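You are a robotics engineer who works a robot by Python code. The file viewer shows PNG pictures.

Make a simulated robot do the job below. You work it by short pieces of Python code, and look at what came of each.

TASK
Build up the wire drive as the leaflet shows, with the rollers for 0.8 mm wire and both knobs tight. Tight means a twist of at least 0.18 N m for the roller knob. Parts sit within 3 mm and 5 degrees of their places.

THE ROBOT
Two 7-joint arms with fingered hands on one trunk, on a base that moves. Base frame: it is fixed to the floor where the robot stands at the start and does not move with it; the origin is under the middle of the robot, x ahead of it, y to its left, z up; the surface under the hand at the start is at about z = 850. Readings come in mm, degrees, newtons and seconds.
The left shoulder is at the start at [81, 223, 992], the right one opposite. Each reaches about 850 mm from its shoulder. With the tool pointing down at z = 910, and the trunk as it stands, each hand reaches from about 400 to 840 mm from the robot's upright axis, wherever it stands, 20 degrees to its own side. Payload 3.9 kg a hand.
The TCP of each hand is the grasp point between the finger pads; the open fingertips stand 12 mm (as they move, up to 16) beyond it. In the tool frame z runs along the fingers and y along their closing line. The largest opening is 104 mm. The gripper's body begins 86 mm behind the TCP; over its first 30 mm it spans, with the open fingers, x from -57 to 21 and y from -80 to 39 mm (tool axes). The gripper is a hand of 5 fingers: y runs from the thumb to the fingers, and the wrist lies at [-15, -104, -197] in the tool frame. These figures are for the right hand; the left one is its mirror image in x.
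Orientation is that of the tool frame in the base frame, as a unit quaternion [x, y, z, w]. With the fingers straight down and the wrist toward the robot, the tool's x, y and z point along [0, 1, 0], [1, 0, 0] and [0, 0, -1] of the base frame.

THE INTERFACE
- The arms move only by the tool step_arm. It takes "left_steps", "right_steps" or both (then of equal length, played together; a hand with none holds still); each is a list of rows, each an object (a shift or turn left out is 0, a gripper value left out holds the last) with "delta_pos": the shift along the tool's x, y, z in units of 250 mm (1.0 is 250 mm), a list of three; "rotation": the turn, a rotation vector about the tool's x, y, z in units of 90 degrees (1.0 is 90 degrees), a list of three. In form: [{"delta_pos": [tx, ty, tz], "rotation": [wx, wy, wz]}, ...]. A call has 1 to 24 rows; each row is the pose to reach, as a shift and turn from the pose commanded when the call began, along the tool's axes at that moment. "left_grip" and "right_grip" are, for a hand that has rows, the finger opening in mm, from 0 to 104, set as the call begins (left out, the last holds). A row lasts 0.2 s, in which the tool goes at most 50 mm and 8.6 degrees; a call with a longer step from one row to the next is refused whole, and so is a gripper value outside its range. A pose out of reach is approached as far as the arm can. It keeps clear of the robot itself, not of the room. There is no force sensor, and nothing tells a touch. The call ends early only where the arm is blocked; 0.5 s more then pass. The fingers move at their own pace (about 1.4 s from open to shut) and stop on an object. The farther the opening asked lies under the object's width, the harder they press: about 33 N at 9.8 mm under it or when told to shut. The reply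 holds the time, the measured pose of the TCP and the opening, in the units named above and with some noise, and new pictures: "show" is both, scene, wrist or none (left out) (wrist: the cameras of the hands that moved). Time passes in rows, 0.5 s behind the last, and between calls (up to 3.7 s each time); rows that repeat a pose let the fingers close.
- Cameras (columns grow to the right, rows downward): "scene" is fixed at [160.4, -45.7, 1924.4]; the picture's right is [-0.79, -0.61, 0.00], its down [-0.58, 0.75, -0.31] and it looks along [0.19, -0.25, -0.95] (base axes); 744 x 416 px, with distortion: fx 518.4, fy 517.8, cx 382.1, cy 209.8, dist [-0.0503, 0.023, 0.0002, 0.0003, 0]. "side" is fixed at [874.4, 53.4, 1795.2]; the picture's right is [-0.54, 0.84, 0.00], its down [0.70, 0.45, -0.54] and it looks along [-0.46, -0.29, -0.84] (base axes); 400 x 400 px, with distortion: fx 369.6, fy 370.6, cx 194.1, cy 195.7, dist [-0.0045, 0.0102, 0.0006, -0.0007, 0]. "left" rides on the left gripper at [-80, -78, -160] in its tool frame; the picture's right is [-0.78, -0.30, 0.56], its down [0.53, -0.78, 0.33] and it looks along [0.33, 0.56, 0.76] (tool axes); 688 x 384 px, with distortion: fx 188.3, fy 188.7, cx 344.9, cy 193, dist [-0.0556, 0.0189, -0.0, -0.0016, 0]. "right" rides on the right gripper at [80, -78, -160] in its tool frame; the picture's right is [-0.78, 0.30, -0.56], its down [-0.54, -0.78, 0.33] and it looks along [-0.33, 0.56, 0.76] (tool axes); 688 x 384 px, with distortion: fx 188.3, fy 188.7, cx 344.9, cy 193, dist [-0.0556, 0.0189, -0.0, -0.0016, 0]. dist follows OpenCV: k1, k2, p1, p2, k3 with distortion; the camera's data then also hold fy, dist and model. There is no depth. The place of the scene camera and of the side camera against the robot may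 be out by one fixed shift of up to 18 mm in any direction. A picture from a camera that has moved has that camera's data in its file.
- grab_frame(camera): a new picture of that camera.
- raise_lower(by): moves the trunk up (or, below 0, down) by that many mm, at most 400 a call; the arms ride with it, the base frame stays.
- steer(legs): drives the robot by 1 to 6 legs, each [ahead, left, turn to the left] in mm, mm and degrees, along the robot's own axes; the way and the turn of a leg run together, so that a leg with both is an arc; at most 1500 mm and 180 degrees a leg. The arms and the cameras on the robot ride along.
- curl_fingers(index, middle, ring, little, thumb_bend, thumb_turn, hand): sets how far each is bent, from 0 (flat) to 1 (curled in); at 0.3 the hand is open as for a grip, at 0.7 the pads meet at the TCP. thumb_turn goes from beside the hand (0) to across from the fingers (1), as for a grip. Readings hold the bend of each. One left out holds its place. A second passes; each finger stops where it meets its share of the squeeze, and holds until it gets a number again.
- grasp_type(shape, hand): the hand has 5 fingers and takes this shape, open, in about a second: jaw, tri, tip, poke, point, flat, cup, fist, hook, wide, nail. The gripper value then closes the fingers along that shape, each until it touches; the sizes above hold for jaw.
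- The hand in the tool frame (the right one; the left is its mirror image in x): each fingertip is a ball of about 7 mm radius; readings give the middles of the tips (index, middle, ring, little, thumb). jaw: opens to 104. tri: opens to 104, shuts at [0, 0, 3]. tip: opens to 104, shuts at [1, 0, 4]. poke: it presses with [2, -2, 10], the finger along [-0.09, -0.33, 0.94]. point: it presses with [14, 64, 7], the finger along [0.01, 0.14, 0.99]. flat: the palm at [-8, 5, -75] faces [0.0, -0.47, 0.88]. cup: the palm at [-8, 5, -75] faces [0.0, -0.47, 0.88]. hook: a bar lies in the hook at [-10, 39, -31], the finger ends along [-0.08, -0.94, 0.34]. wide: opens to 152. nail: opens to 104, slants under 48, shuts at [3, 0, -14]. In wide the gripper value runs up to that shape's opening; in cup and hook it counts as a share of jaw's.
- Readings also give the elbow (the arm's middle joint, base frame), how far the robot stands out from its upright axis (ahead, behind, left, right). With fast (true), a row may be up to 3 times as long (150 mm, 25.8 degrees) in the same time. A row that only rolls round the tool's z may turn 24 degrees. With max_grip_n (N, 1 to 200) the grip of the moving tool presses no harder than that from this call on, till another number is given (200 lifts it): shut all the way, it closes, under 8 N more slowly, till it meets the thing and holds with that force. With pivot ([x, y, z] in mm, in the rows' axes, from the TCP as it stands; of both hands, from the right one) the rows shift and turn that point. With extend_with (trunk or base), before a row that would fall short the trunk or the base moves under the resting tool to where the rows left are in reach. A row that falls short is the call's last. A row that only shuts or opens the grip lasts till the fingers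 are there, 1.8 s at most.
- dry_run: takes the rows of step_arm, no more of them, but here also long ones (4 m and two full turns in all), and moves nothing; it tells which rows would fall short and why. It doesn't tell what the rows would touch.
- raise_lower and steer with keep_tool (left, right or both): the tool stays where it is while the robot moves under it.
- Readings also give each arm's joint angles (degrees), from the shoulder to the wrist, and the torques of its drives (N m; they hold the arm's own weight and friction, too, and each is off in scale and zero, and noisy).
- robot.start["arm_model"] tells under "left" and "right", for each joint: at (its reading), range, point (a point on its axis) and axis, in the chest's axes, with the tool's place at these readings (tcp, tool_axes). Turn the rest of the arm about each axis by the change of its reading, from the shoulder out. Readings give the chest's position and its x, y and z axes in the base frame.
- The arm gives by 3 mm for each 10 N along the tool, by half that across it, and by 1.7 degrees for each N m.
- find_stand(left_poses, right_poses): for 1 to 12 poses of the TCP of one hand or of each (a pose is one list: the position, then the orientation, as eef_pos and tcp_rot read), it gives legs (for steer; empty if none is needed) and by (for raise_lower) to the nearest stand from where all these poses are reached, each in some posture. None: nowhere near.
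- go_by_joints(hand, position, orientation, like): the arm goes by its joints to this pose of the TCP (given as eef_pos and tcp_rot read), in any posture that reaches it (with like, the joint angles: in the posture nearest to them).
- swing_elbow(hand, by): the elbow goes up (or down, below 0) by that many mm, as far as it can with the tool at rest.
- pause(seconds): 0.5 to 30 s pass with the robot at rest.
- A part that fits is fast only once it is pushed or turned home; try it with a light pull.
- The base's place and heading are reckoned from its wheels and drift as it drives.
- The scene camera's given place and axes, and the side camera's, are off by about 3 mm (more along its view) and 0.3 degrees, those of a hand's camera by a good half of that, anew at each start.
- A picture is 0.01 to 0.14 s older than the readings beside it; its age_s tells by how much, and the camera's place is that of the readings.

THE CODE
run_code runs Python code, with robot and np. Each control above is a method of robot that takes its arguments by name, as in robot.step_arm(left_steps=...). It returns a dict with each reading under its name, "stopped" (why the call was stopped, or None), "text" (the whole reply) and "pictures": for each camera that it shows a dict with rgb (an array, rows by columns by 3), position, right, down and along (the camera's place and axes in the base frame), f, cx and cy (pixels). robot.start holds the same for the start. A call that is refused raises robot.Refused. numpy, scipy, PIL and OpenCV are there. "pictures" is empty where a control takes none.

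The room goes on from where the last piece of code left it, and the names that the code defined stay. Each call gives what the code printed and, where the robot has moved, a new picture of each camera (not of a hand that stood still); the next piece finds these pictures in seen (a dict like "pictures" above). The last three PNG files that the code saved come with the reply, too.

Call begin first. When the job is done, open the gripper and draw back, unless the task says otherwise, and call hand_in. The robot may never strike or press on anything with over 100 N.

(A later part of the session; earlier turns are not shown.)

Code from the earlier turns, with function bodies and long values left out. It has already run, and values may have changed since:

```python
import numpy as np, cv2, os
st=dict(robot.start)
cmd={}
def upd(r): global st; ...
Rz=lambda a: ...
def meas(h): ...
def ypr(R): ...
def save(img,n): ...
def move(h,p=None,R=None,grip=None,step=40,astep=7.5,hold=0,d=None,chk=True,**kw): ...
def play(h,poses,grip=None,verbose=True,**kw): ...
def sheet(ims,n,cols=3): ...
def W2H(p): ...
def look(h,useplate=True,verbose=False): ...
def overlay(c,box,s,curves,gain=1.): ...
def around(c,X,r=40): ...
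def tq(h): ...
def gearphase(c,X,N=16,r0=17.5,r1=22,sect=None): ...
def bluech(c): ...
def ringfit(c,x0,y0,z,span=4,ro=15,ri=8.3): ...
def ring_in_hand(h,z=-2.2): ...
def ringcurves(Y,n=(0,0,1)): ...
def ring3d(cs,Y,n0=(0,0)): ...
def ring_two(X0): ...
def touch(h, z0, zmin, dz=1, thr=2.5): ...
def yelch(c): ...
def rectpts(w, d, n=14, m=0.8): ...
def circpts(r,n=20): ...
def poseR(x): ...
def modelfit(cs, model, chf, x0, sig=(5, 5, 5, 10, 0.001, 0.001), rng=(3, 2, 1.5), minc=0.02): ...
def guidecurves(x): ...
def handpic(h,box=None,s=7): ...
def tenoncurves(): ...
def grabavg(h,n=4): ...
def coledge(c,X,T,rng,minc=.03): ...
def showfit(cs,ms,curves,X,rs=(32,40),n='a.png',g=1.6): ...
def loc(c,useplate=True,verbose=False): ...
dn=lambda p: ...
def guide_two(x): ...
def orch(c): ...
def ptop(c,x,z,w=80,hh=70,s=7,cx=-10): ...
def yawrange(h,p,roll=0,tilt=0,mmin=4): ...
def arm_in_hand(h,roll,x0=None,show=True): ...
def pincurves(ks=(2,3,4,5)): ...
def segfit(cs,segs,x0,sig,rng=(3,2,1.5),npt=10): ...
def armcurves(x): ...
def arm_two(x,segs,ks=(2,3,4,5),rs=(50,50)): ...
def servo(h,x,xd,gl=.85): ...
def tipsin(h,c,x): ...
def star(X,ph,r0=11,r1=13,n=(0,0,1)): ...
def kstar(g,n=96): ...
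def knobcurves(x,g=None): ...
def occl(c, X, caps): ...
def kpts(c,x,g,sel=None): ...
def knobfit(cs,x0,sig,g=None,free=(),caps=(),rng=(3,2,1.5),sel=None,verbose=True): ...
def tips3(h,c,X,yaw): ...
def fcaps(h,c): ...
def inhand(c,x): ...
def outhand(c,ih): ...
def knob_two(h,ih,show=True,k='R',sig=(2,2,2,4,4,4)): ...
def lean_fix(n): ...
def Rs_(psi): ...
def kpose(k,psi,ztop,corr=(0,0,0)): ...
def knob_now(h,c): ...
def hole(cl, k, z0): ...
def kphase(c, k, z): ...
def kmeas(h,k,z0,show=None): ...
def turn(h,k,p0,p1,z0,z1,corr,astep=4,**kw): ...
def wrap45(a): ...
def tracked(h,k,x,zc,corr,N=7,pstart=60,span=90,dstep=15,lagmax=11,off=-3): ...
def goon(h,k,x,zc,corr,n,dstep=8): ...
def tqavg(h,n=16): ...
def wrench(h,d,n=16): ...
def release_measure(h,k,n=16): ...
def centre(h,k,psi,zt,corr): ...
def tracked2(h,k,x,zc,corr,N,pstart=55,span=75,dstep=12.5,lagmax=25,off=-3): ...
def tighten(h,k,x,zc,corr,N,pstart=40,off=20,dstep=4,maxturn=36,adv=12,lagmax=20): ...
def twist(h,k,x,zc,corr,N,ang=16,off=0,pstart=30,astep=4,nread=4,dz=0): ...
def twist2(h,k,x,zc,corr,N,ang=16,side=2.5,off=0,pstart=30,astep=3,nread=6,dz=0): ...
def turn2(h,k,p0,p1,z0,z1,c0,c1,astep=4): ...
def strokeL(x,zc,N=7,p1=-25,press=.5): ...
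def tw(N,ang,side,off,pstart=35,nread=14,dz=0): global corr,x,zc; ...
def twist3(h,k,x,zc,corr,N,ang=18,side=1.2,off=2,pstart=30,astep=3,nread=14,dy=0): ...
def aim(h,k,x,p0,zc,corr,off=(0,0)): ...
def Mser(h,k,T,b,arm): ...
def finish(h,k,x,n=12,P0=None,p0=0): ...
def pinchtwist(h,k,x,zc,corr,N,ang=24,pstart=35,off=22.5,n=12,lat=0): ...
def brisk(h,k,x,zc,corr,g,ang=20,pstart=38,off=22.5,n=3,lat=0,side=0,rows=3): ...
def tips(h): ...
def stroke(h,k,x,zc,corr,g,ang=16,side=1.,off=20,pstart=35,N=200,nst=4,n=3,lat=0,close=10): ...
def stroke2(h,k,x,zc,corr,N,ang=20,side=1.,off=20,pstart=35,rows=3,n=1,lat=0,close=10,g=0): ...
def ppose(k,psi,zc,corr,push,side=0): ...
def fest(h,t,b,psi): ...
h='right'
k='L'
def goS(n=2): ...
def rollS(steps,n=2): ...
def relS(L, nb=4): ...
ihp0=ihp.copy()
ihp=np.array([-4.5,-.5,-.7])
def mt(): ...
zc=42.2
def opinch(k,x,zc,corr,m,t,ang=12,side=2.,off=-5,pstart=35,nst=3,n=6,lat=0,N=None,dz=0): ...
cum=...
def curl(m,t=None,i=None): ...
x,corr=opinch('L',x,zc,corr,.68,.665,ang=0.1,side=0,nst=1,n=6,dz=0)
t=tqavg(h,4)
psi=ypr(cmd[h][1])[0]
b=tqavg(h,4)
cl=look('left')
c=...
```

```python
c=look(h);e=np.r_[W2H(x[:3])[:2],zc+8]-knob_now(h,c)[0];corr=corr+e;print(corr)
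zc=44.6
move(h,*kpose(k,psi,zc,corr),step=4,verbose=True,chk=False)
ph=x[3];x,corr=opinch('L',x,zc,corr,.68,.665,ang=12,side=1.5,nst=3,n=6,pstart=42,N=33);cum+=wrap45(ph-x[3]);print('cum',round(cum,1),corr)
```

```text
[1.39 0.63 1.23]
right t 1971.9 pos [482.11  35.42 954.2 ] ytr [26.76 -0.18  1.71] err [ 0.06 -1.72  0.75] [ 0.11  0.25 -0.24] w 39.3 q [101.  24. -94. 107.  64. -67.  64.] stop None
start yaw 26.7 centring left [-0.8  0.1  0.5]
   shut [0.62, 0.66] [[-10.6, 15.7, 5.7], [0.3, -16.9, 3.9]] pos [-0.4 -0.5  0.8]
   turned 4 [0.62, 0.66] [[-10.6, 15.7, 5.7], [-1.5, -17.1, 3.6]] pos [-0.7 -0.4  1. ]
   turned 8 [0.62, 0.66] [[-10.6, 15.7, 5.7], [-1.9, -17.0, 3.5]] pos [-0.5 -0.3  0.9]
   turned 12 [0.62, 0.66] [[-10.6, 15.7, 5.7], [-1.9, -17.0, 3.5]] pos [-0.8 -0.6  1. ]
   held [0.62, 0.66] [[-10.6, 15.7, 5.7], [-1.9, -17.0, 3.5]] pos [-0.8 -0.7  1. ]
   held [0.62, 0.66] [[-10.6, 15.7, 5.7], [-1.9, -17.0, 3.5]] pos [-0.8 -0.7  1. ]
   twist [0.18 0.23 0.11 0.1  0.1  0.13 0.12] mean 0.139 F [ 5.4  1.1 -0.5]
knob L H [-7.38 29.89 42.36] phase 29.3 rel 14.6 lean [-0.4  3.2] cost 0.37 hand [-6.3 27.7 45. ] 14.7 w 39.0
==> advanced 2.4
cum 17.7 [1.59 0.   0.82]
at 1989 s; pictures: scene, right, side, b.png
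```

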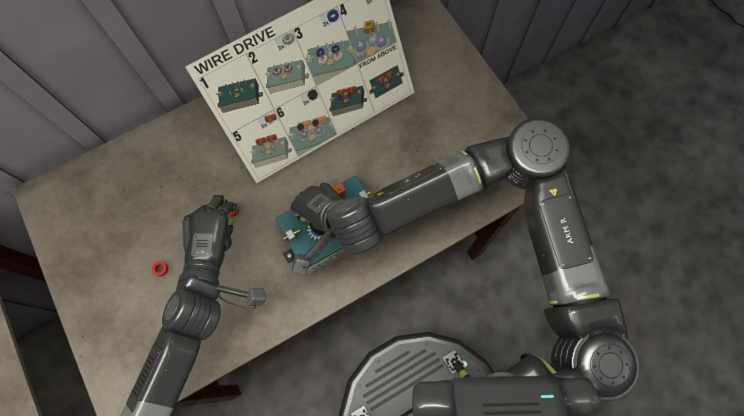

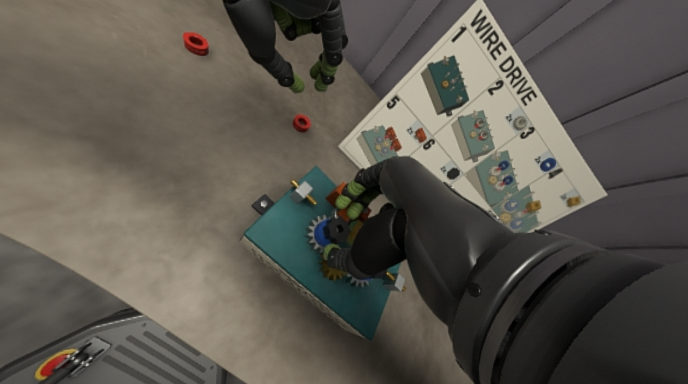

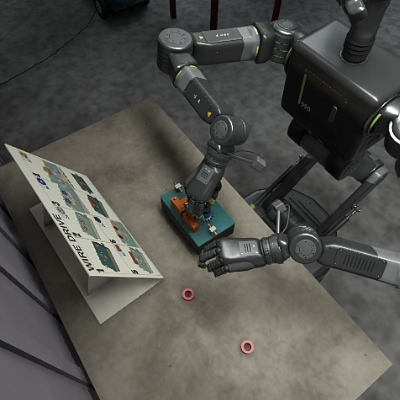

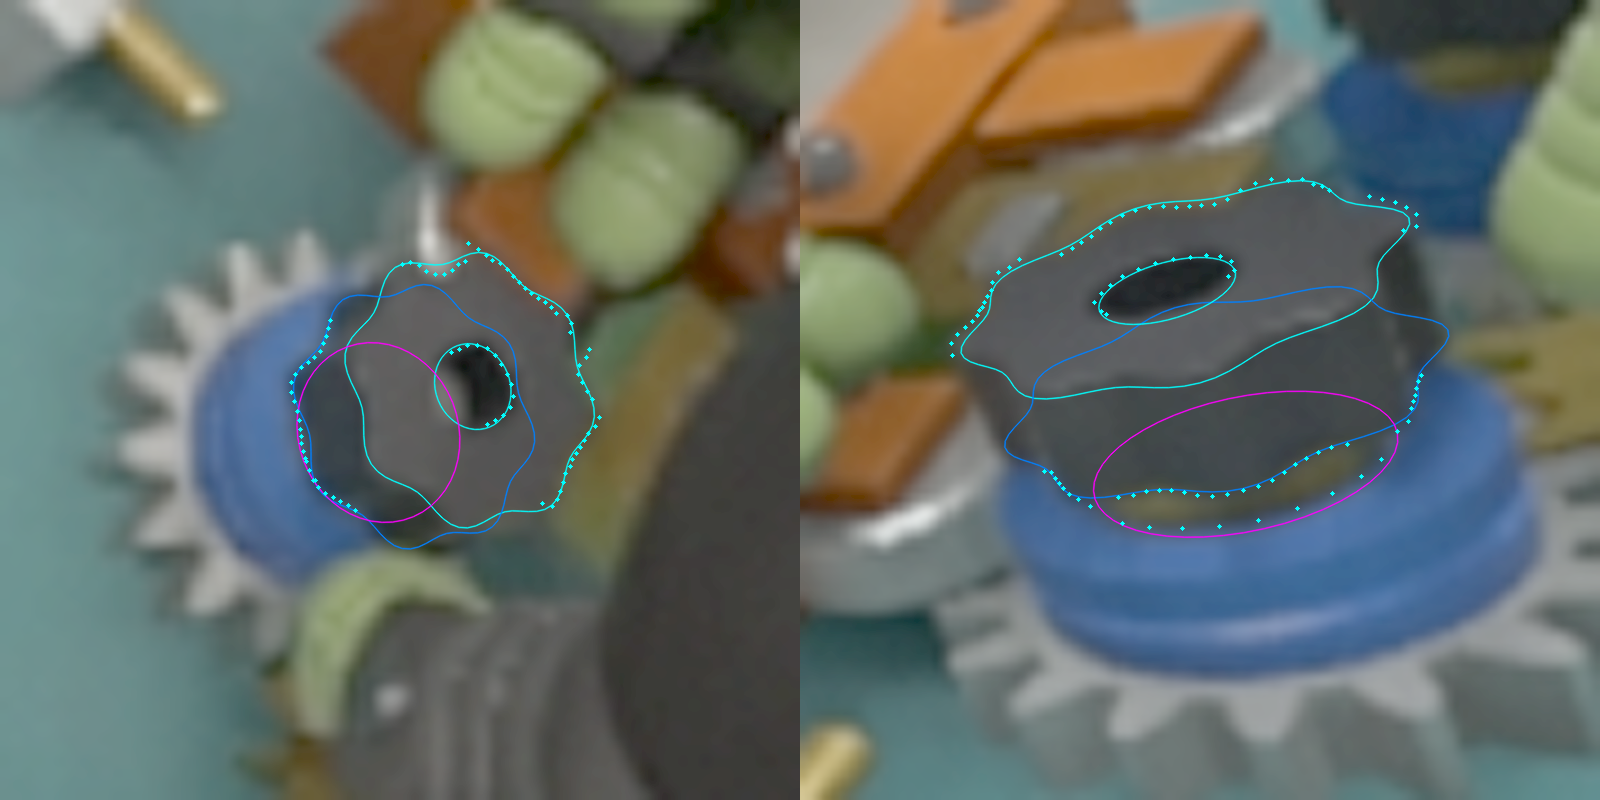

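```python
ph=x[3];x,corr=opinch('L',x,zc,corr,.73,.69,ang=12,side=1.5,nst=3,n=8,pstart=42,N=33);cum+=wrap45(ph-x[3]);print('cum',round(cum,1),corr)
```

```text
start yaw 24.3 centring left [ 0.2 -0.   0.3]
   shut [0.62, 0.71] [[-12.0, 17.6, 4.3], [-0.9, -16.0, 5.1]] pos [-2.7 -0.9  0. ]
   turned 4 [0.62, 0.7] [[-12.0, 17.6, 4.3], [-3.2, -15.2, 4.9]] pos [-3.1 -1.2  0.3]
   turned 8 [0.62, 0.7] [[-12.0, 17.6, 4.3], [-4.1, -14.5, 4.5]] pos [-3.  -1.   0.1]
   turned 12 [0.62, 0.7] [[-12.0, 17.6, 4.3], [-4.1, -14.5, 4.5]] pos [-4.1 -0.9 -1.1]
   held [0.62, 0.7] [[-12.0, 17.6, 4.3], [-4.1, -14.5, 4.5]] pos [-4.1 -1.1 -1.1]
   held [0.62, 0.7] [[-12.0, 17.6, 4.3], [-4.1, -14.5, 4.5]] pos [-4.1 -1.3 -1.1]
   twist [0.2  0.18 0.16 0.16 0.04 0.13 0.12 0.12 0.13] mean 0.135 F [ 6.   0.4 -1.3]
knob L H [-7.32 29.86 42.24] phase 24.9 rel 12.7 lean [-0.7  3.2] cost 0.31 hand [-7.6 28.9 44.8] 12.2 w 39.5
==> advanced 4.4
cum 22.0 [0.53 0.89 0.76]
at 2007 s; pictures: scene, side, b.png
```

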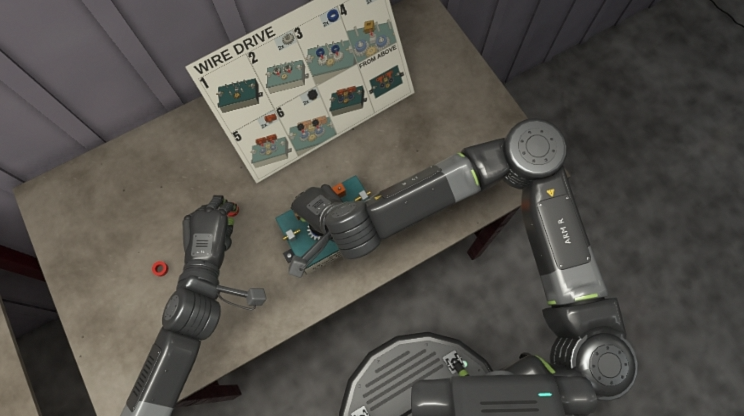

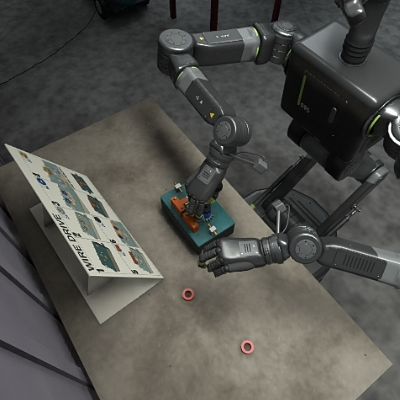

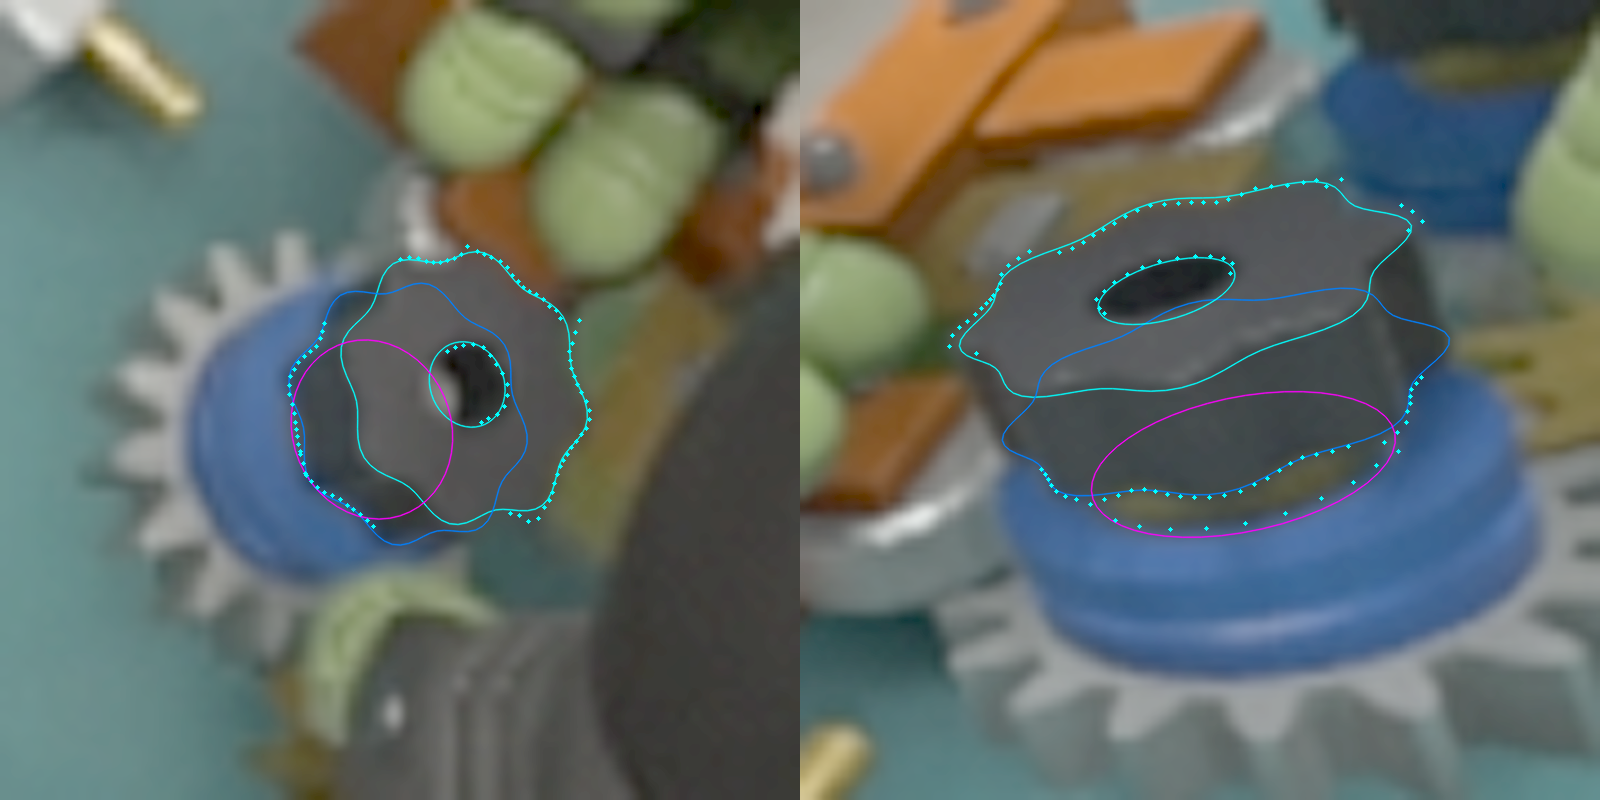

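```python
psi=ypr(cmd[h][1])[0];move(h,*kpose(k,psi,zc+25,corr),step=10,verbose=False)
for tt in (0.95,0.9,0.85):
    for tb in (0.57,0.63,0.69):
        upd(robot.curl_fingers(thumb_turn=tt,thumb_bend=tb,hand='right'));print(tt,tb,st['right_bend'][4:],st['right_fingertips'][4])
upd(robot.curl_fingers(thumb_turn=1,thumb_bend=.57,hand='right'));print(st['right_fingertips'])
```

```text
0.95 0.57 [0.56, 0.97] [7.0, -27.0, 2.7]
0.95 0.63 [0.63, 0.98] [7.0, -18.1, 3.2]
0.95 0.69 [0.69, 0.98] [7.4, -9.9, 2.4]
0.9 0.57 [0.55, 0.93] [12.9, -27.7, 2.5]
0.9 0.63 [0.6, 0.94] [14.1, -19.3, 3.0]
0.9 0.69 [0.7, 0.94] [12.5, -11.9, 5.1]
0.85 0.57 [0.57, 0.89] [19.5, -27.9, 2.7]
0.85 0.63 [0.63, 0.9] [19.3, -18.6, 3.1]
0.85 0.69 [0.69, 0.9] [18.1, -12.2, 3.0]
[[6.6, 27.9, 4.2], [-10.1, 24.8, 3.0], [-25.0, -7.3, -55.0], [-35.6, -7.2, -61.6], [-0.1, -25.9, 2.7]]
at 2017 s; pictures: scene, right, side
```

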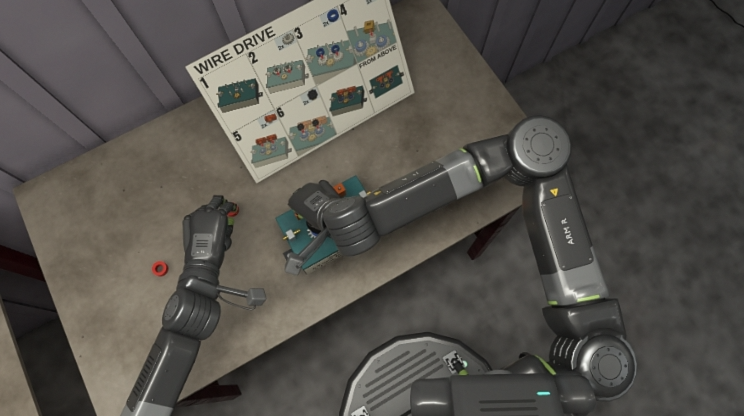

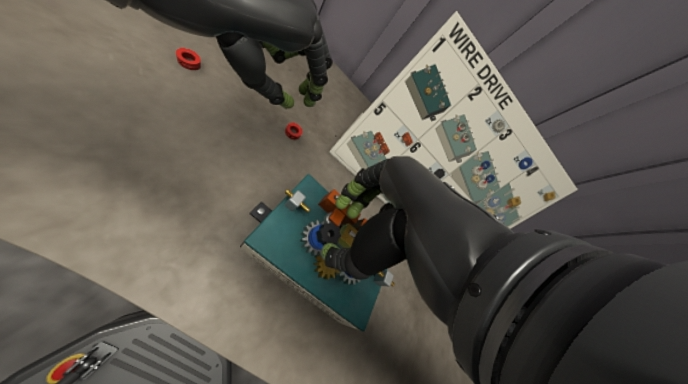

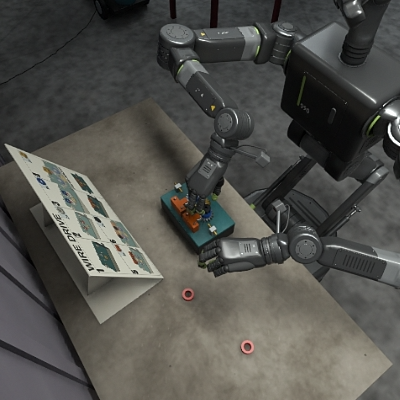

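```python
def opinch2(k,x,zc,corr,m=.73,t=.69,ang=10,side=1.5,tts=(.985,.97,.955),off=-5,pstart=42,nst=2,n=3,nlast=6,lat=0,N=33,xmax=7):
    h='right';p0=pstart+wrap45(x[3]+off-pstart);psi=ypr(cmd[h][1])[0]
    turn(h,k,psi,p0+4,zc,zc,corr,7);turn(h,k,p0+4,p0,zc,zc,corr,2,max_grip_n=N)
    corr=aim(h,k,x,p0,zc,corr,(0,lat));P0=meas(h)[0]-kpose(k,p0,zc,corr)[0]
    curl(m,t);upd(robot.pause(seconds=1))
    def state(tag,psi,pr=True):
        d=Rz(-psi).apply(meas(h)[0]-P0-kpose(k,psi,zc,corr)[0]);a,b_=mt()
        bad=b_[0]>xmax or a[0]<-16 or a[1]-b_[1]<27 or abs(d[1])>5 or min(a[2],b_[2])<0
        if pr or bad:print('  ',tag,[st['right_bend'][j] for j in(1,4,5)],mt(),'pos',d.round(1),'SLIDING' if bad else '')
        return bad
    psi=p0;bad=state('shut',psi);TT=[]
    for i in range(nst):
        if bad:break
        u=(i+1)/nst;psi=p0-ang*u;play(h,[kpose(k,psi,zc,corr+Rz(psi).apply([0,-side*u,0]))],verbose=False);bad=state('turned %.0f'%(ang*u),psi)
    for j,tt in enumerate(tts):
        if bad:break
        upd(robot.curl_fingers(thumb_turn=tt,hand=h));T=[tq(h)];bad=state('tt %.3f'%tt,psi,False)
        for i in range((nlast if j==len(tts)-1 else n)-1):
            if bad:break
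            upd(robot.pause(seconds=.5));T.append(tq(h));bad=state('tt %.3f'%tt,psi,False)
        state('tt %.3f'%tt,psi);TT.append((tt,T,(-Rs_(psi).apply(ihp)+meas(h)[0]-P0-kpose(k,psi,zc,corr)[0])/1000))
    c=look(h);save(overlay(c,(300,188,372,260),8,[],2),'a.png')
    curl(.57,.55);upd(robot.curl_fingers(thumb_turn=1,thumb_bend=.56,hand=h));b=tqavg(h,12);M=0
    for tt,T,arm in TT:
        Ms,Ws=Mser(h,k,T,b,arm);M=Ms.mean();print('   tt',tt,'twist',Ms.round(2),'mean',M.round(3),'F',Rz(-psi).apply(Ws[:,:3].mean(0)).round(1))
    x2,c,cl=kmeas(h,k,42.9,'b.png');print('==> advanced',round(wrap45(x[3]-x2[3]),1));return x2,corr
move(h,*kpose(k,psi,zc,corr),step=8,verbose=False)
ph=x[3];x,corr=opinch2('L',x,zc,corr);cum+=wrap45(ph-x[3]);print('cum',round(cum,1),corr)
```

```text
start yaw 19.9 centring left [ 0.3 -0.4  0.3]
   shut [0.61, 0.71, 1.0] [[-11.4, 17.9, 4.3], [-1.7, -14.4, 4.7]] pos [-4.5  1.4  0.2] 
   turned 5 [0.61, 0.71, 1.0] [[-11.4, 17.9, 4.3], [-3.4, -14.6, 5.2]] pos [-4.   0.6 -0.3] 
   turned 10 [0.61, 0.7, 1.0] [[-11.9, 19.2, 5.4], [-3.7, -14.7, 5.4]] pos [-3.6  2.1 -0.4] 
   tt 0.985 [0.64, 0.64, 0.98] [[-11.9, 14.8, 5.0], [9.0, -9.6, 2.2]] pos [-1.4  1.1 -1.7] SLIDING
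   tt 0.985 [0.64, 0.64, 0.98] [[-11.9, 14.8, 5.0], [9.0, -9.6, 2.2]] pos [-1.4  1.1 -1.7] SLIDING
   tt 0.985 twist [0.11] mean 0.106 F [-1.  -5.2  2.8]
knob L H [-7.58 30.04 42.51] phase 38.6 rel -16.5 lean [-1.  4.] cost 0.33 hand [-7.5 28.5 44. ] 10.0 w 39.1
==> advanced -13.6
cum 8.4 [0.7  0.07 0.72]
at 2033 s; pictures: scene, right, side, a.png, b.png
```

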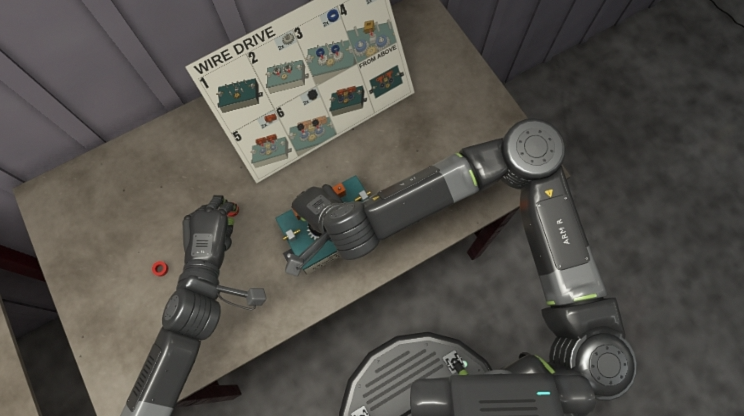

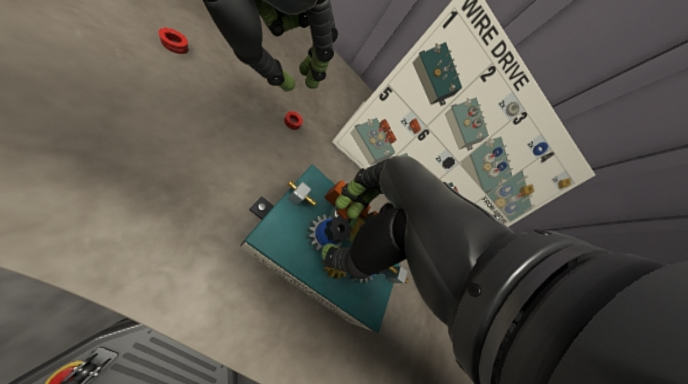

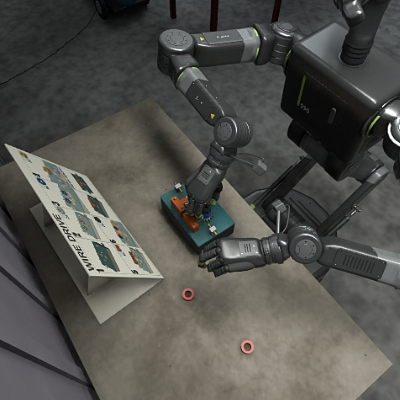

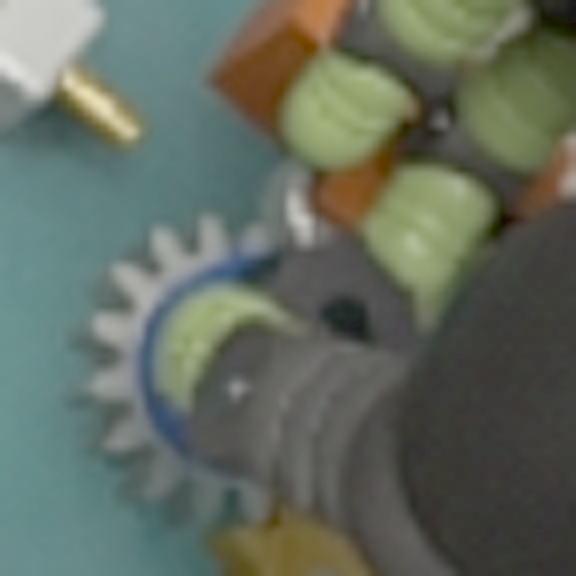

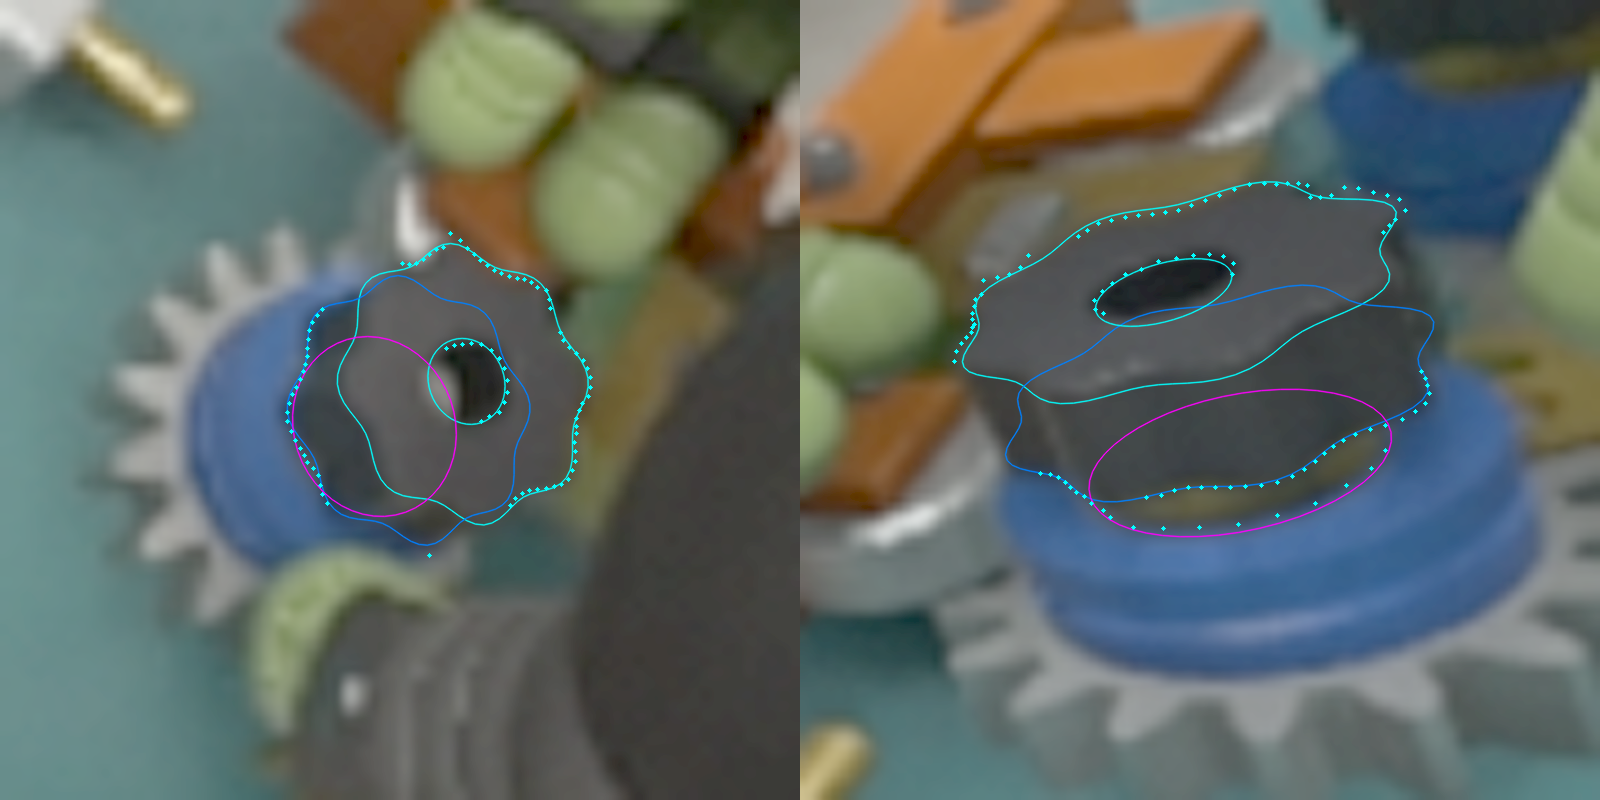

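```python
ph=x[3];x,corr=opinch('L',x,zc,corr,.73,.69,ang=12,side=1.5,nst=3,n=8,pstart=42,N=33);print(corr)
```

```text
start yaw 33.6 centring left [0.1 0.2 0.4]
   shut [0.63, 0.69] [[-13.2, 16.1, 3.9], [-0.2, -15.1, 5.5]] pos [-2.8  0.9  0. ]
   turned 4 [0.63, 0.69] [[-13.2, 16.1, 3.9], [-2.1, -14.4, 4.4]] pos [-2.1  1.7 -0.3]
   turned 8 [0.62, 0.69] [[-12.5, 17.1, 3.4], [-2.6, -14.8, 4.8]] pos [-2.2  1.8 -0.3]
   turned 12 [0.62, 0.69] [[-12.5, 17.1, 3.4], [-4.2, -15.0, 4.4]] pos [-3.5  1.2  0.4]
   held [0.62, 0.69] [[-12.5, 17.1, 3.4], [-4.2, -15.0, 4.4]] pos [-3.5  1.2  0.4]
   held [0.62, 0.69] [[-12.5, 17.1, 3.4], [-4.2, -15.0, 4.4]] pos [-3.5  1.2  0.4]
   twist [0.19 0.11 0.   0.12 0.09 0.15 0.11 0.11 0.08] mean 0.108 F [ 7.8 -1.8 -0.9]
knob L H [-7.27 30.08 42.48] phase 32.0 rel 10.5 lean [-0.6  3.1] cost 0.36 hand [-6.5 28.7 44.5] 21.5 w 39.3
==> advanced 6.6
[1.05 0.08 1.05]
at 2051 s; pictures: scene, right, side, b.png
```

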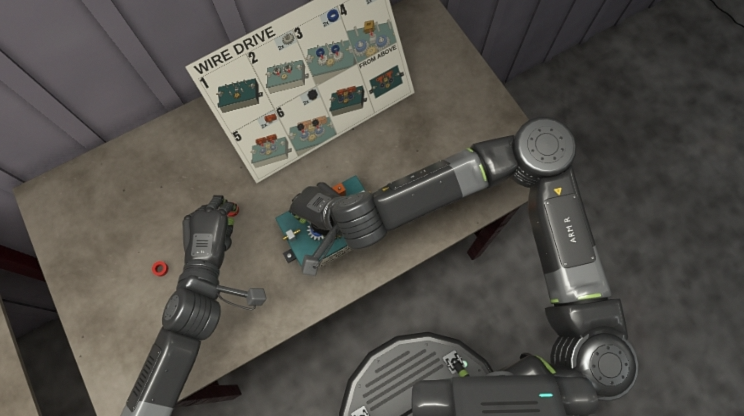

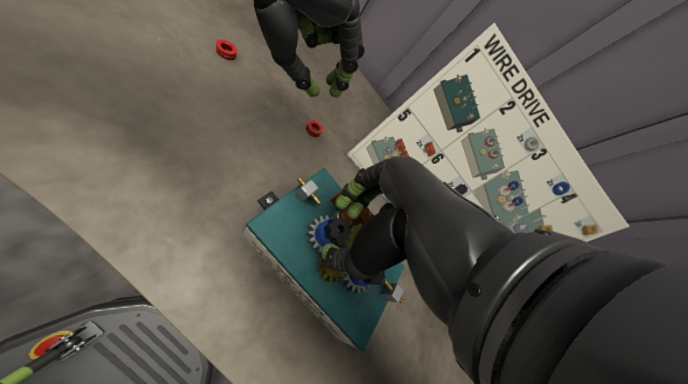

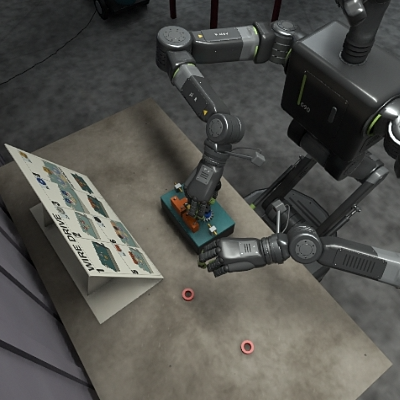

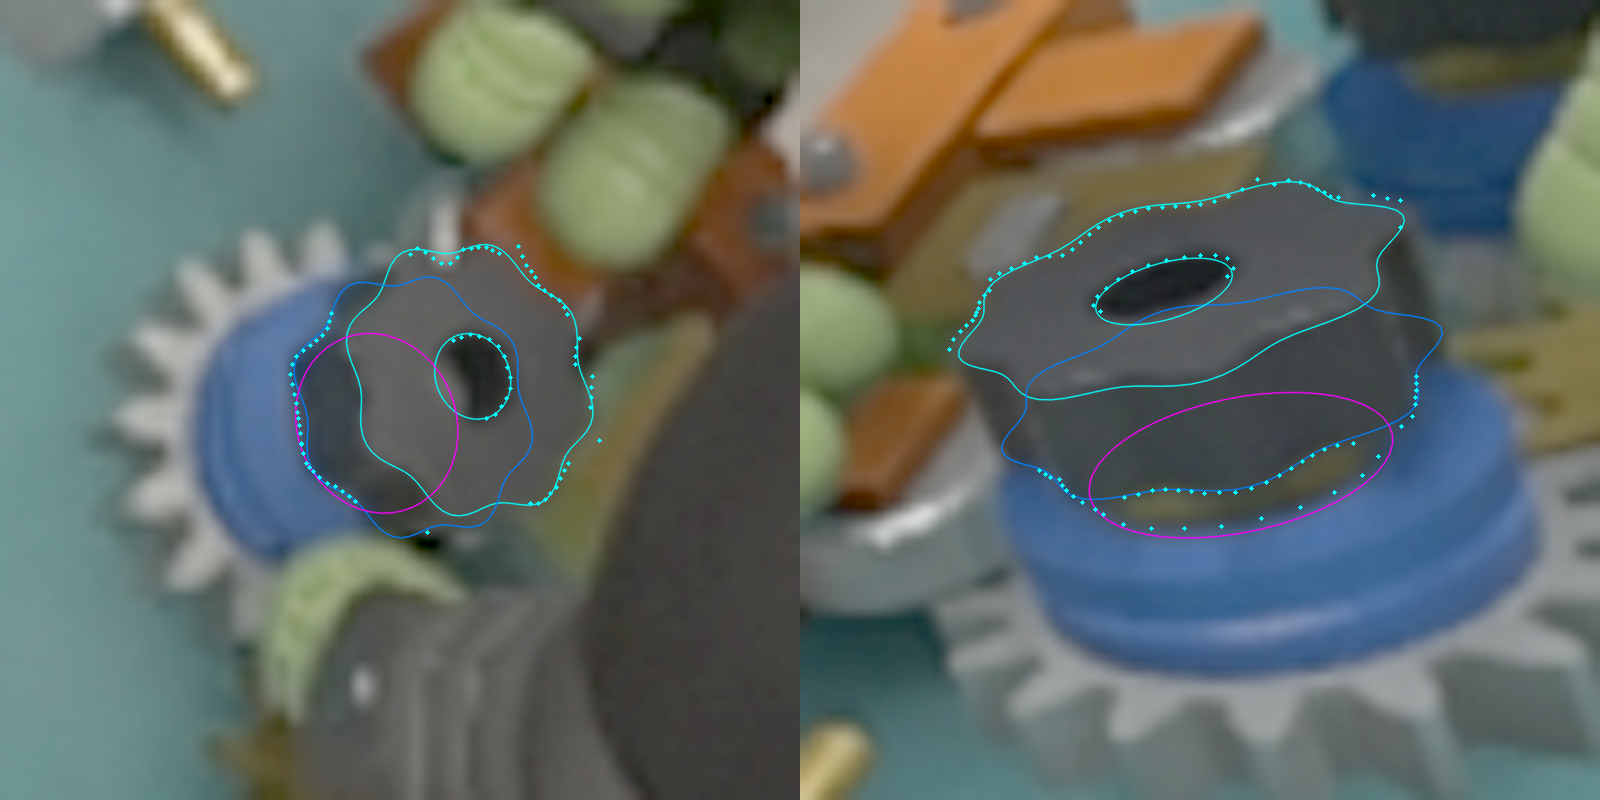

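```python
def phnow(x,ph0,k='L',o='left',h='right'):
    c=look(h);cl=loc(grabavg(o,2));caps=fcaps(h,c)
    rs=[knobfit([cl,c],np.r_[x[:3],ph0+d,x[4:]],(.3,.3,.3,8,.3,.3),caps=caps,verbose=False,rng=(2.5,1.5)) for d in (-15,0,15)]
    r=min(rs,key=lambda r:r[3]);return ph0+wrap45(r[0][3]-ph0),r[3],cl,r
def opinch3(k,x,zc,corr,m=.73,t=.69,tt=.975,ang=12,side=1.5,off=-1,pstart=42,nst=3,n=8,lat=0,N=33,xmax=8,track=True):
    h='right';p0=pstart+wrap45(x[3]+off-pstart);psi=ypr(cmd[h][1])[0]
    upd(robot.curl_fingers(thumb_turn=tt,thumb_bend=.56,hand=h))
    turn(h,k,psi,p0+4,zc,zc,corr,7);turn(h,k,p0+4,p0,zc,zc,corr,2,max_grip_n=N)
    corr=aim(h,k,x,p0,zc,corr,(0,lat));P0=meas(h)[0]-kpose(k,p0,zc,corr)[0];print('   open',mt())
    curl(m,t);upd(robot.pause(seconds=1));PH=[x[3]];IM=[]
    def state(tag,psi,pr=True):
        d=Rz(-psi).apply(meas(h)[0]-P0-kpose(k,psi,zc,corr)[0]);a,b_=mt()
        bad=b_[0]>xmax or a[0]<-16 or a[1]-b_[1]<26 or abs(d[1])>5 or min(a[2],b_[2])<0;s=''
        if pr and track:
            p,cost,cl,r=phnow(x,PH[-1]);PH.append(p);s='knob %.1f (%.2f)'%(x[3]-p,cost);IM.append(overlay(cl,around(cl,x[:3]-[0,0,8],40),5,[],2))
        if pr or bad:print('  ',tag,[st['right_bend'][j] for j in(1,4,5)],mt(),'pos',d.round(1),s,'SLIDING' if bad else '')
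        return bad
    psi=p0;bad=state('shut',psi)
    for i in range(nst):
        if bad:break
        u=(i+1)/nst;psi=p0-ang*u;play(h,[kpose(k,psi,zc,corr+Rz(psi).apply([0,-side*u,0]))],verbose=False);bad=state('turned %.0f'%(ang*u),psi)
    T=[tq(h)]
    for i in range(n-1):
        if bad:break
        upd(robot.pause(seconds=.5));T.append(tq(h));bad=state('held',psi,i==n-2)
    arm=(-Rs_(psi).apply(ihp)+meas(h)[0]-P0-kpose(k,psi,zc,corr)[0])/1000
    if mt()[1][0]>xmax:
        upd(robot.curl_fingers(thumb_turn=max(.85,1-(mt()[1][0]+4)/130),thumb_bend=.53,middle=.57,hand=h))
    curl(.57,.55);b=tqavg(h,12);Ms,Ws=Mser(h,k,T,b,arm);print('   twist',Ms.round(2),'mean',Ms.mean().round(3),'F',Rz(-psi).apply(Ws[:,:3].mean(0)).round(1))
    x2,c,cl=kmeas(h,k,42.9,'b.png');IM.append(overlay(cl,around(cl,x[:3]-[0,0,8],40),5,[],2))
    while len(IM)%3:IM.append(IM[-1]*0)
    sheet(IM,'a.png',3);print('==> advanced',round(wrap45(x[3]-x2[3]),1));return x2,corr
x,corr=opinch3('L',x,zc,corr,tt=.975,t=.685);print(corr)
```

```text
start yaw 31.0 centring left [ 0.4 -0.1  0.1]
   open [[-10.7, 25.4, 3.7], [4.1, -26.3, 3.1]]
   shut [0.63, 0.69, 1.0] [[-12.1, 17.9, 3.8], [4.1, -13.4, 5.2]] pos [-4.1  1.3  0.2] knob 0.8 (0.24) 
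   turned 4 [0.62, 0.69, 1.0] [[-12.1, 17.9, 3.8], [2.2, -13.7, 4.8]] pos [-1.4  1.7  0.5] knob 1.8 (0.28) 
   turned 8 [0.62, 0.69, 1.0] [[-12.1, 17.9, 3.8], [2.2, -13.7, 4.8]] pos [-1.4  1.8  0.4] knob 0.9 (0.31) 
   turned 12 [0.62, 0.68, 1.0] [[-12.1, 17.9, 3.8], [1.1, -13.4, 4.9]] pos [-2.   2.5  1.1] knob 0.5 (0.31) 
   held [0.62, 0.68, 1.0] [[-12.1, 17.9, 3.8], [1.1, -13.4, 4.9]] pos [-1.9  2.5  1.1] knob 0.9 (0.30) 
   twist [0.15 0.11 0.08 0.04 0.14 0.16 0.1  0.06] mean 0.105 F [ 4.8 -3.6 -0.7]
knob L H [-7.36 30.09 42.54] phase 31.6 rel 12.8 lean [-1.6  3.3] cost 0.38 hand [-6.7 28.7 44.1] 18.8 w 40.8
==> advanced 0.4
[0.49 0.38 1.09]
at 2069 s; pictures: scene, side, b.png, a.png
```

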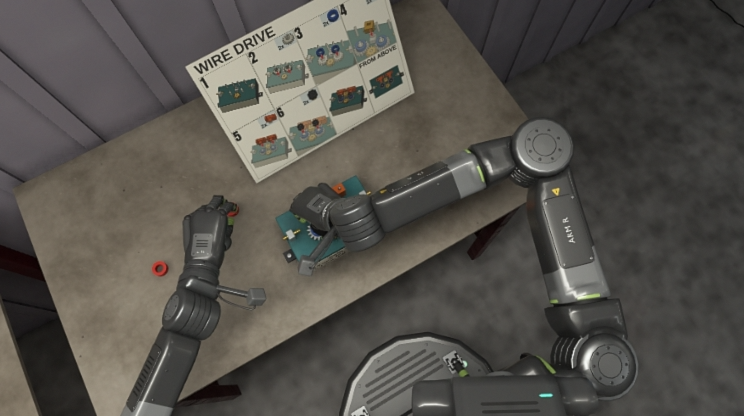

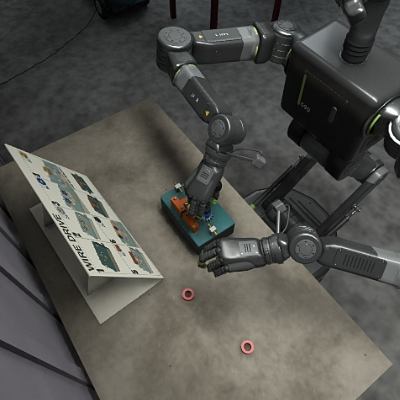

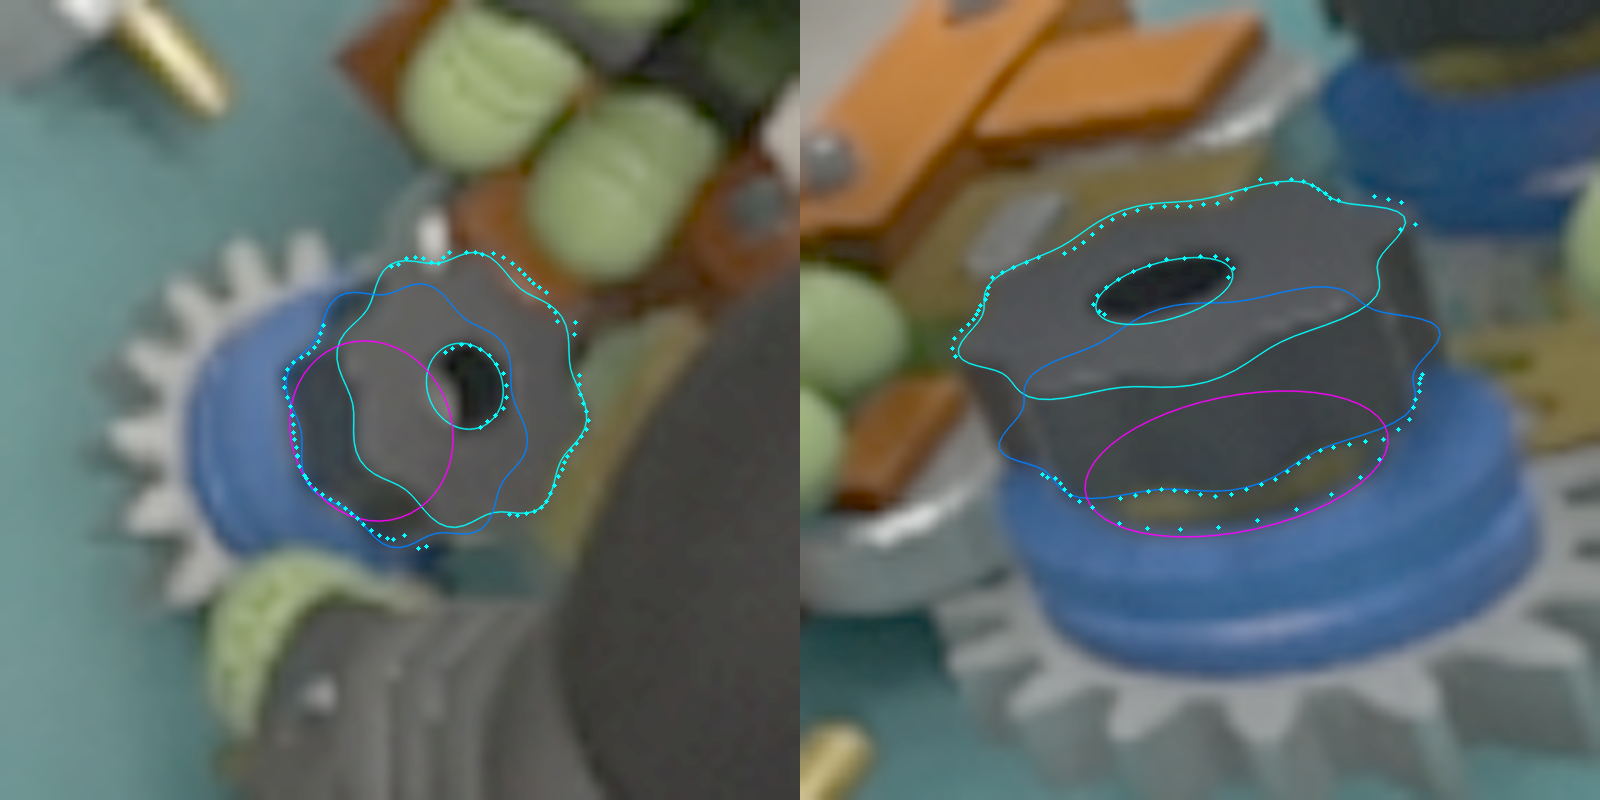

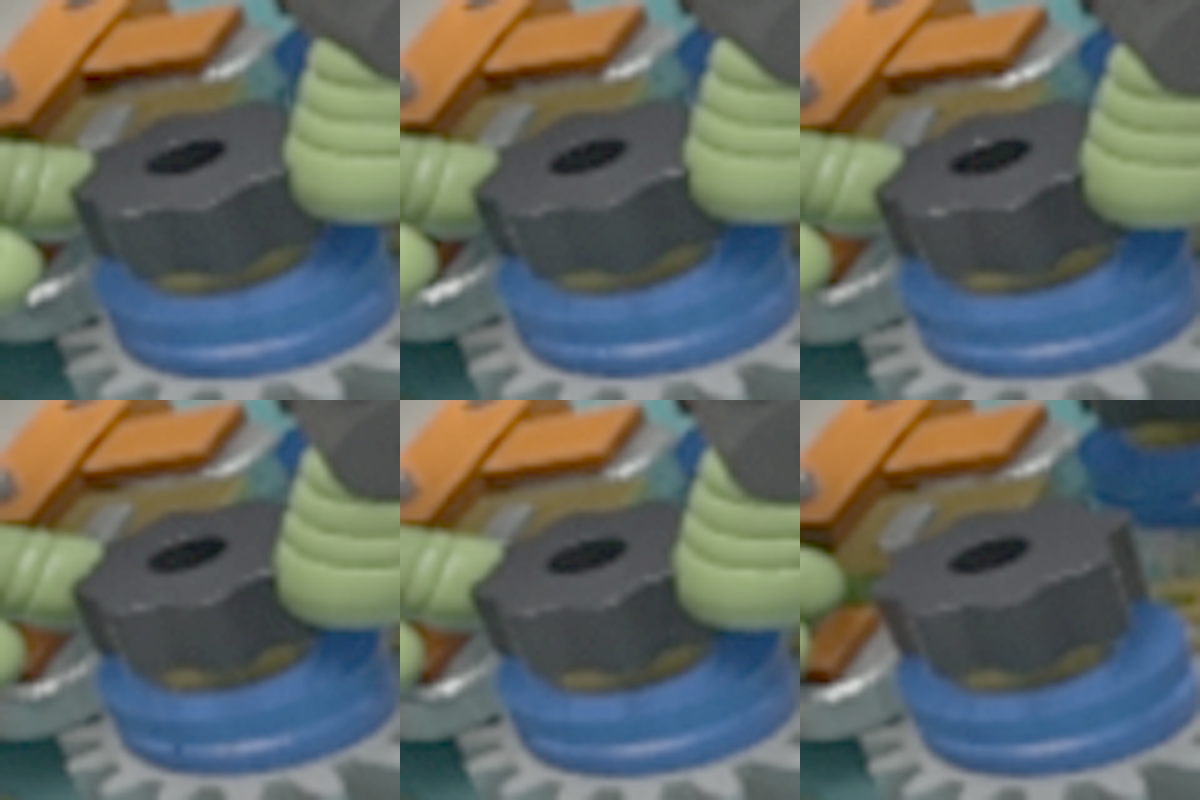

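```python
psi=ypr(cmd[h][1])[0];upd(robot.curl_fingers(thumb_turn=1,thumb_bend=.56,hand=h))
move(h,*kpose(k,psi,zc+55,corr),step=15,verbose=False)
ihp=ihp0.copy()
upd(robot.grasp_type(shape='tri',hand='right'));move(h,grip=38,hold=7,verbose=False)
move(h,*kpose(k,psi,zc+10,corr),step=12,verbose=False);c=look(h);print(knob_now(h,c)[0])
move(h,*kpose(k,psi,zc,corr),step=5,verbose=False,chk=False)
def mapstroke(k,x,zc,corr,N,angs,off,pstart,n=6,sidef=0.,wait=1.5,xmax=3):
    h='right';p0=pstart+wrap45(x[3]+off-pstart);psi=ypr(cmd[h][1])[0];sg=np.sign(angs[0])
    turn(h,k,psi,p0+4*sg,zc,zc,corr,7);turn(h,k,p0+4*sg,p0,zc,zc,corr,2)
    corr=aim(h,k,x,p0,zc,corr);P0=meas(h)[0]-kpose(k,p0,zc,corr)[0]
    move(h,grip=0,hold=10,max_grip_n=N,verbose=False)
    if wait:upd(robot.pause(seconds=wait))
    PH=[x[3]];R_=[];psi=p0;IM=[]
    def bad():
        t=st[h+'_fingertips'];return abs(t[4][0])>xmax+(2 if t[4][0]<0 else 0) or t[4][2]<0 or st[h+'_width']<13
    p,cost,cl,r=phnow(x,PH[-1],k);PH.append(p);print('   shut',st[h+'_width'],tips(h),'knob %.1f'%(x[3]-p))
    for a in angs:
        n_=int(np.ceil(abs(p0-a-psi)/4));a0=p0-psi
        ps=[kpose(k,p0-u,zc,corr+Rz(p0-u).apply([0,-sidef*min(1,abs(u/angs[0])),0])) for u in a0+(a-a0)*np.arange(1,n_+1)/n_]
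        play(h,ps,verbose=False);psi=p0-a;T=[tq(h)]
        for i in range(n-1):
            if bad():break
            upd(robot.pause(seconds=.5));T.append(tq(h))
        d=meas(h)[0]-P0-kpose(k,psi,zc,corr)[0];bd=bad()
        if not bd:p,cost,cl,r=phnow(x,PH[-1]-(a-a0)*.5,k);PH.append(p)
        print('   turned',a,st[h+'_width'],tips(h),'pos',Rz(-psi).apply(d).round(1),'knob %.1f (%.2f)'%(x[3]-p,cost),'SLIDING' if bd else '')
        R_.append((a,T,(-Rs_(psi).apply(ihp)+d)/1000,x[3]-p))
        if bd or abs(a-(x[3]-p))>17:break
    move(h,grip=38,hold=5,verbose=False);x2,c,cl=kmeas(h,k,42.9,'b.png');pf=PH[-1]+wrap45(x2[3]-PH[-1]);print('   after release knob %.1f'%(x[3]-pf))
    if len(R_)>1:turn(h,k,psi,p0,zc,zc,corr,7);psi=p0
    for a,T,arm,kn in R_:
        if abs(psi-(p0-a))>.1:turn(h,k,psi,p0-a,zc,zc,corr,4);psi=p0-a
        b=tqavg(h,8);Ms,Ws=Mser(h,k,T,b,arm);print('   at',a,'knob %.1f'%kn,'twist',Ms.round(2),'mean',Ms.mean().round(3),'F',Rz(-psi).apply(Ws[:,:3].mean(0)).round(1))
    return x2,corr,x[3]-pf
x,corr,adv=mapstroke('L',x,zc,corr,12,[-10,-20,-32],0,10);cum=adv;print(cum)
```

```text
[-8.55 32.07 53.52]
start yaw 31.6 centring left [-0.5  0.3 -0. ]
   shut 17.7 [[9.3, 13.8, 3.7], [-8.7, 13.8, 5.0], [0.1, -18.7, 2.9]] knob 0.4
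   turned -10 16.9 [[8.8, 14.2, 4.3], [-8.8, 14.0, 3.4], [0.1, -18.7, 2.9]] pos [ 0.   0.1 -0.2] knob -6.8 (0.25) 
   turned -20 17.6 [[9.3, 15.4, 4.0], [-8.9, 14.0, 3.2], [0.8, -17.8, 1.8]] pos [-0.8  0.7  0. ] knob -15.6 (0.29) 
   turned -32 17.0 [[9.3, 15.4, 4.0], [-9.5, 13.7, 4.1], [-1.6, -17.6, 2.9]] pos [-0.5  1.1  0.3] knob -29.2 (0.33) 
knob L H [-8.23 30.38 43.51] phase 13.1 rel -5.3 lean [-1.3  3.6] cost 0.28 hand [-8.4 29.3 44.8] 63.4 w 39.6
   after release knob -26.5
   at -10 knob -6.8 twist [ 0.04  0.05  0.03 -0.12 -0.01 -0.  ] mean -0.001 F [-1.4  0.7 -0.3]
   at -20 knob -15.6 twist [-0.33 -0.07 -0.13 -0.11 -0.03 -0.09] mean -0.127 F [-3.2  1.6  0.3]
   at -32 knob -29.2 twist [-0.08 -0.17 -0.14 -0.18 -0.19 -0.15] mean -0.15 F [-3.   2.9  0.9]
-26.466510260603567
at 2114 s; pictures: scene, right, side, b.png
```

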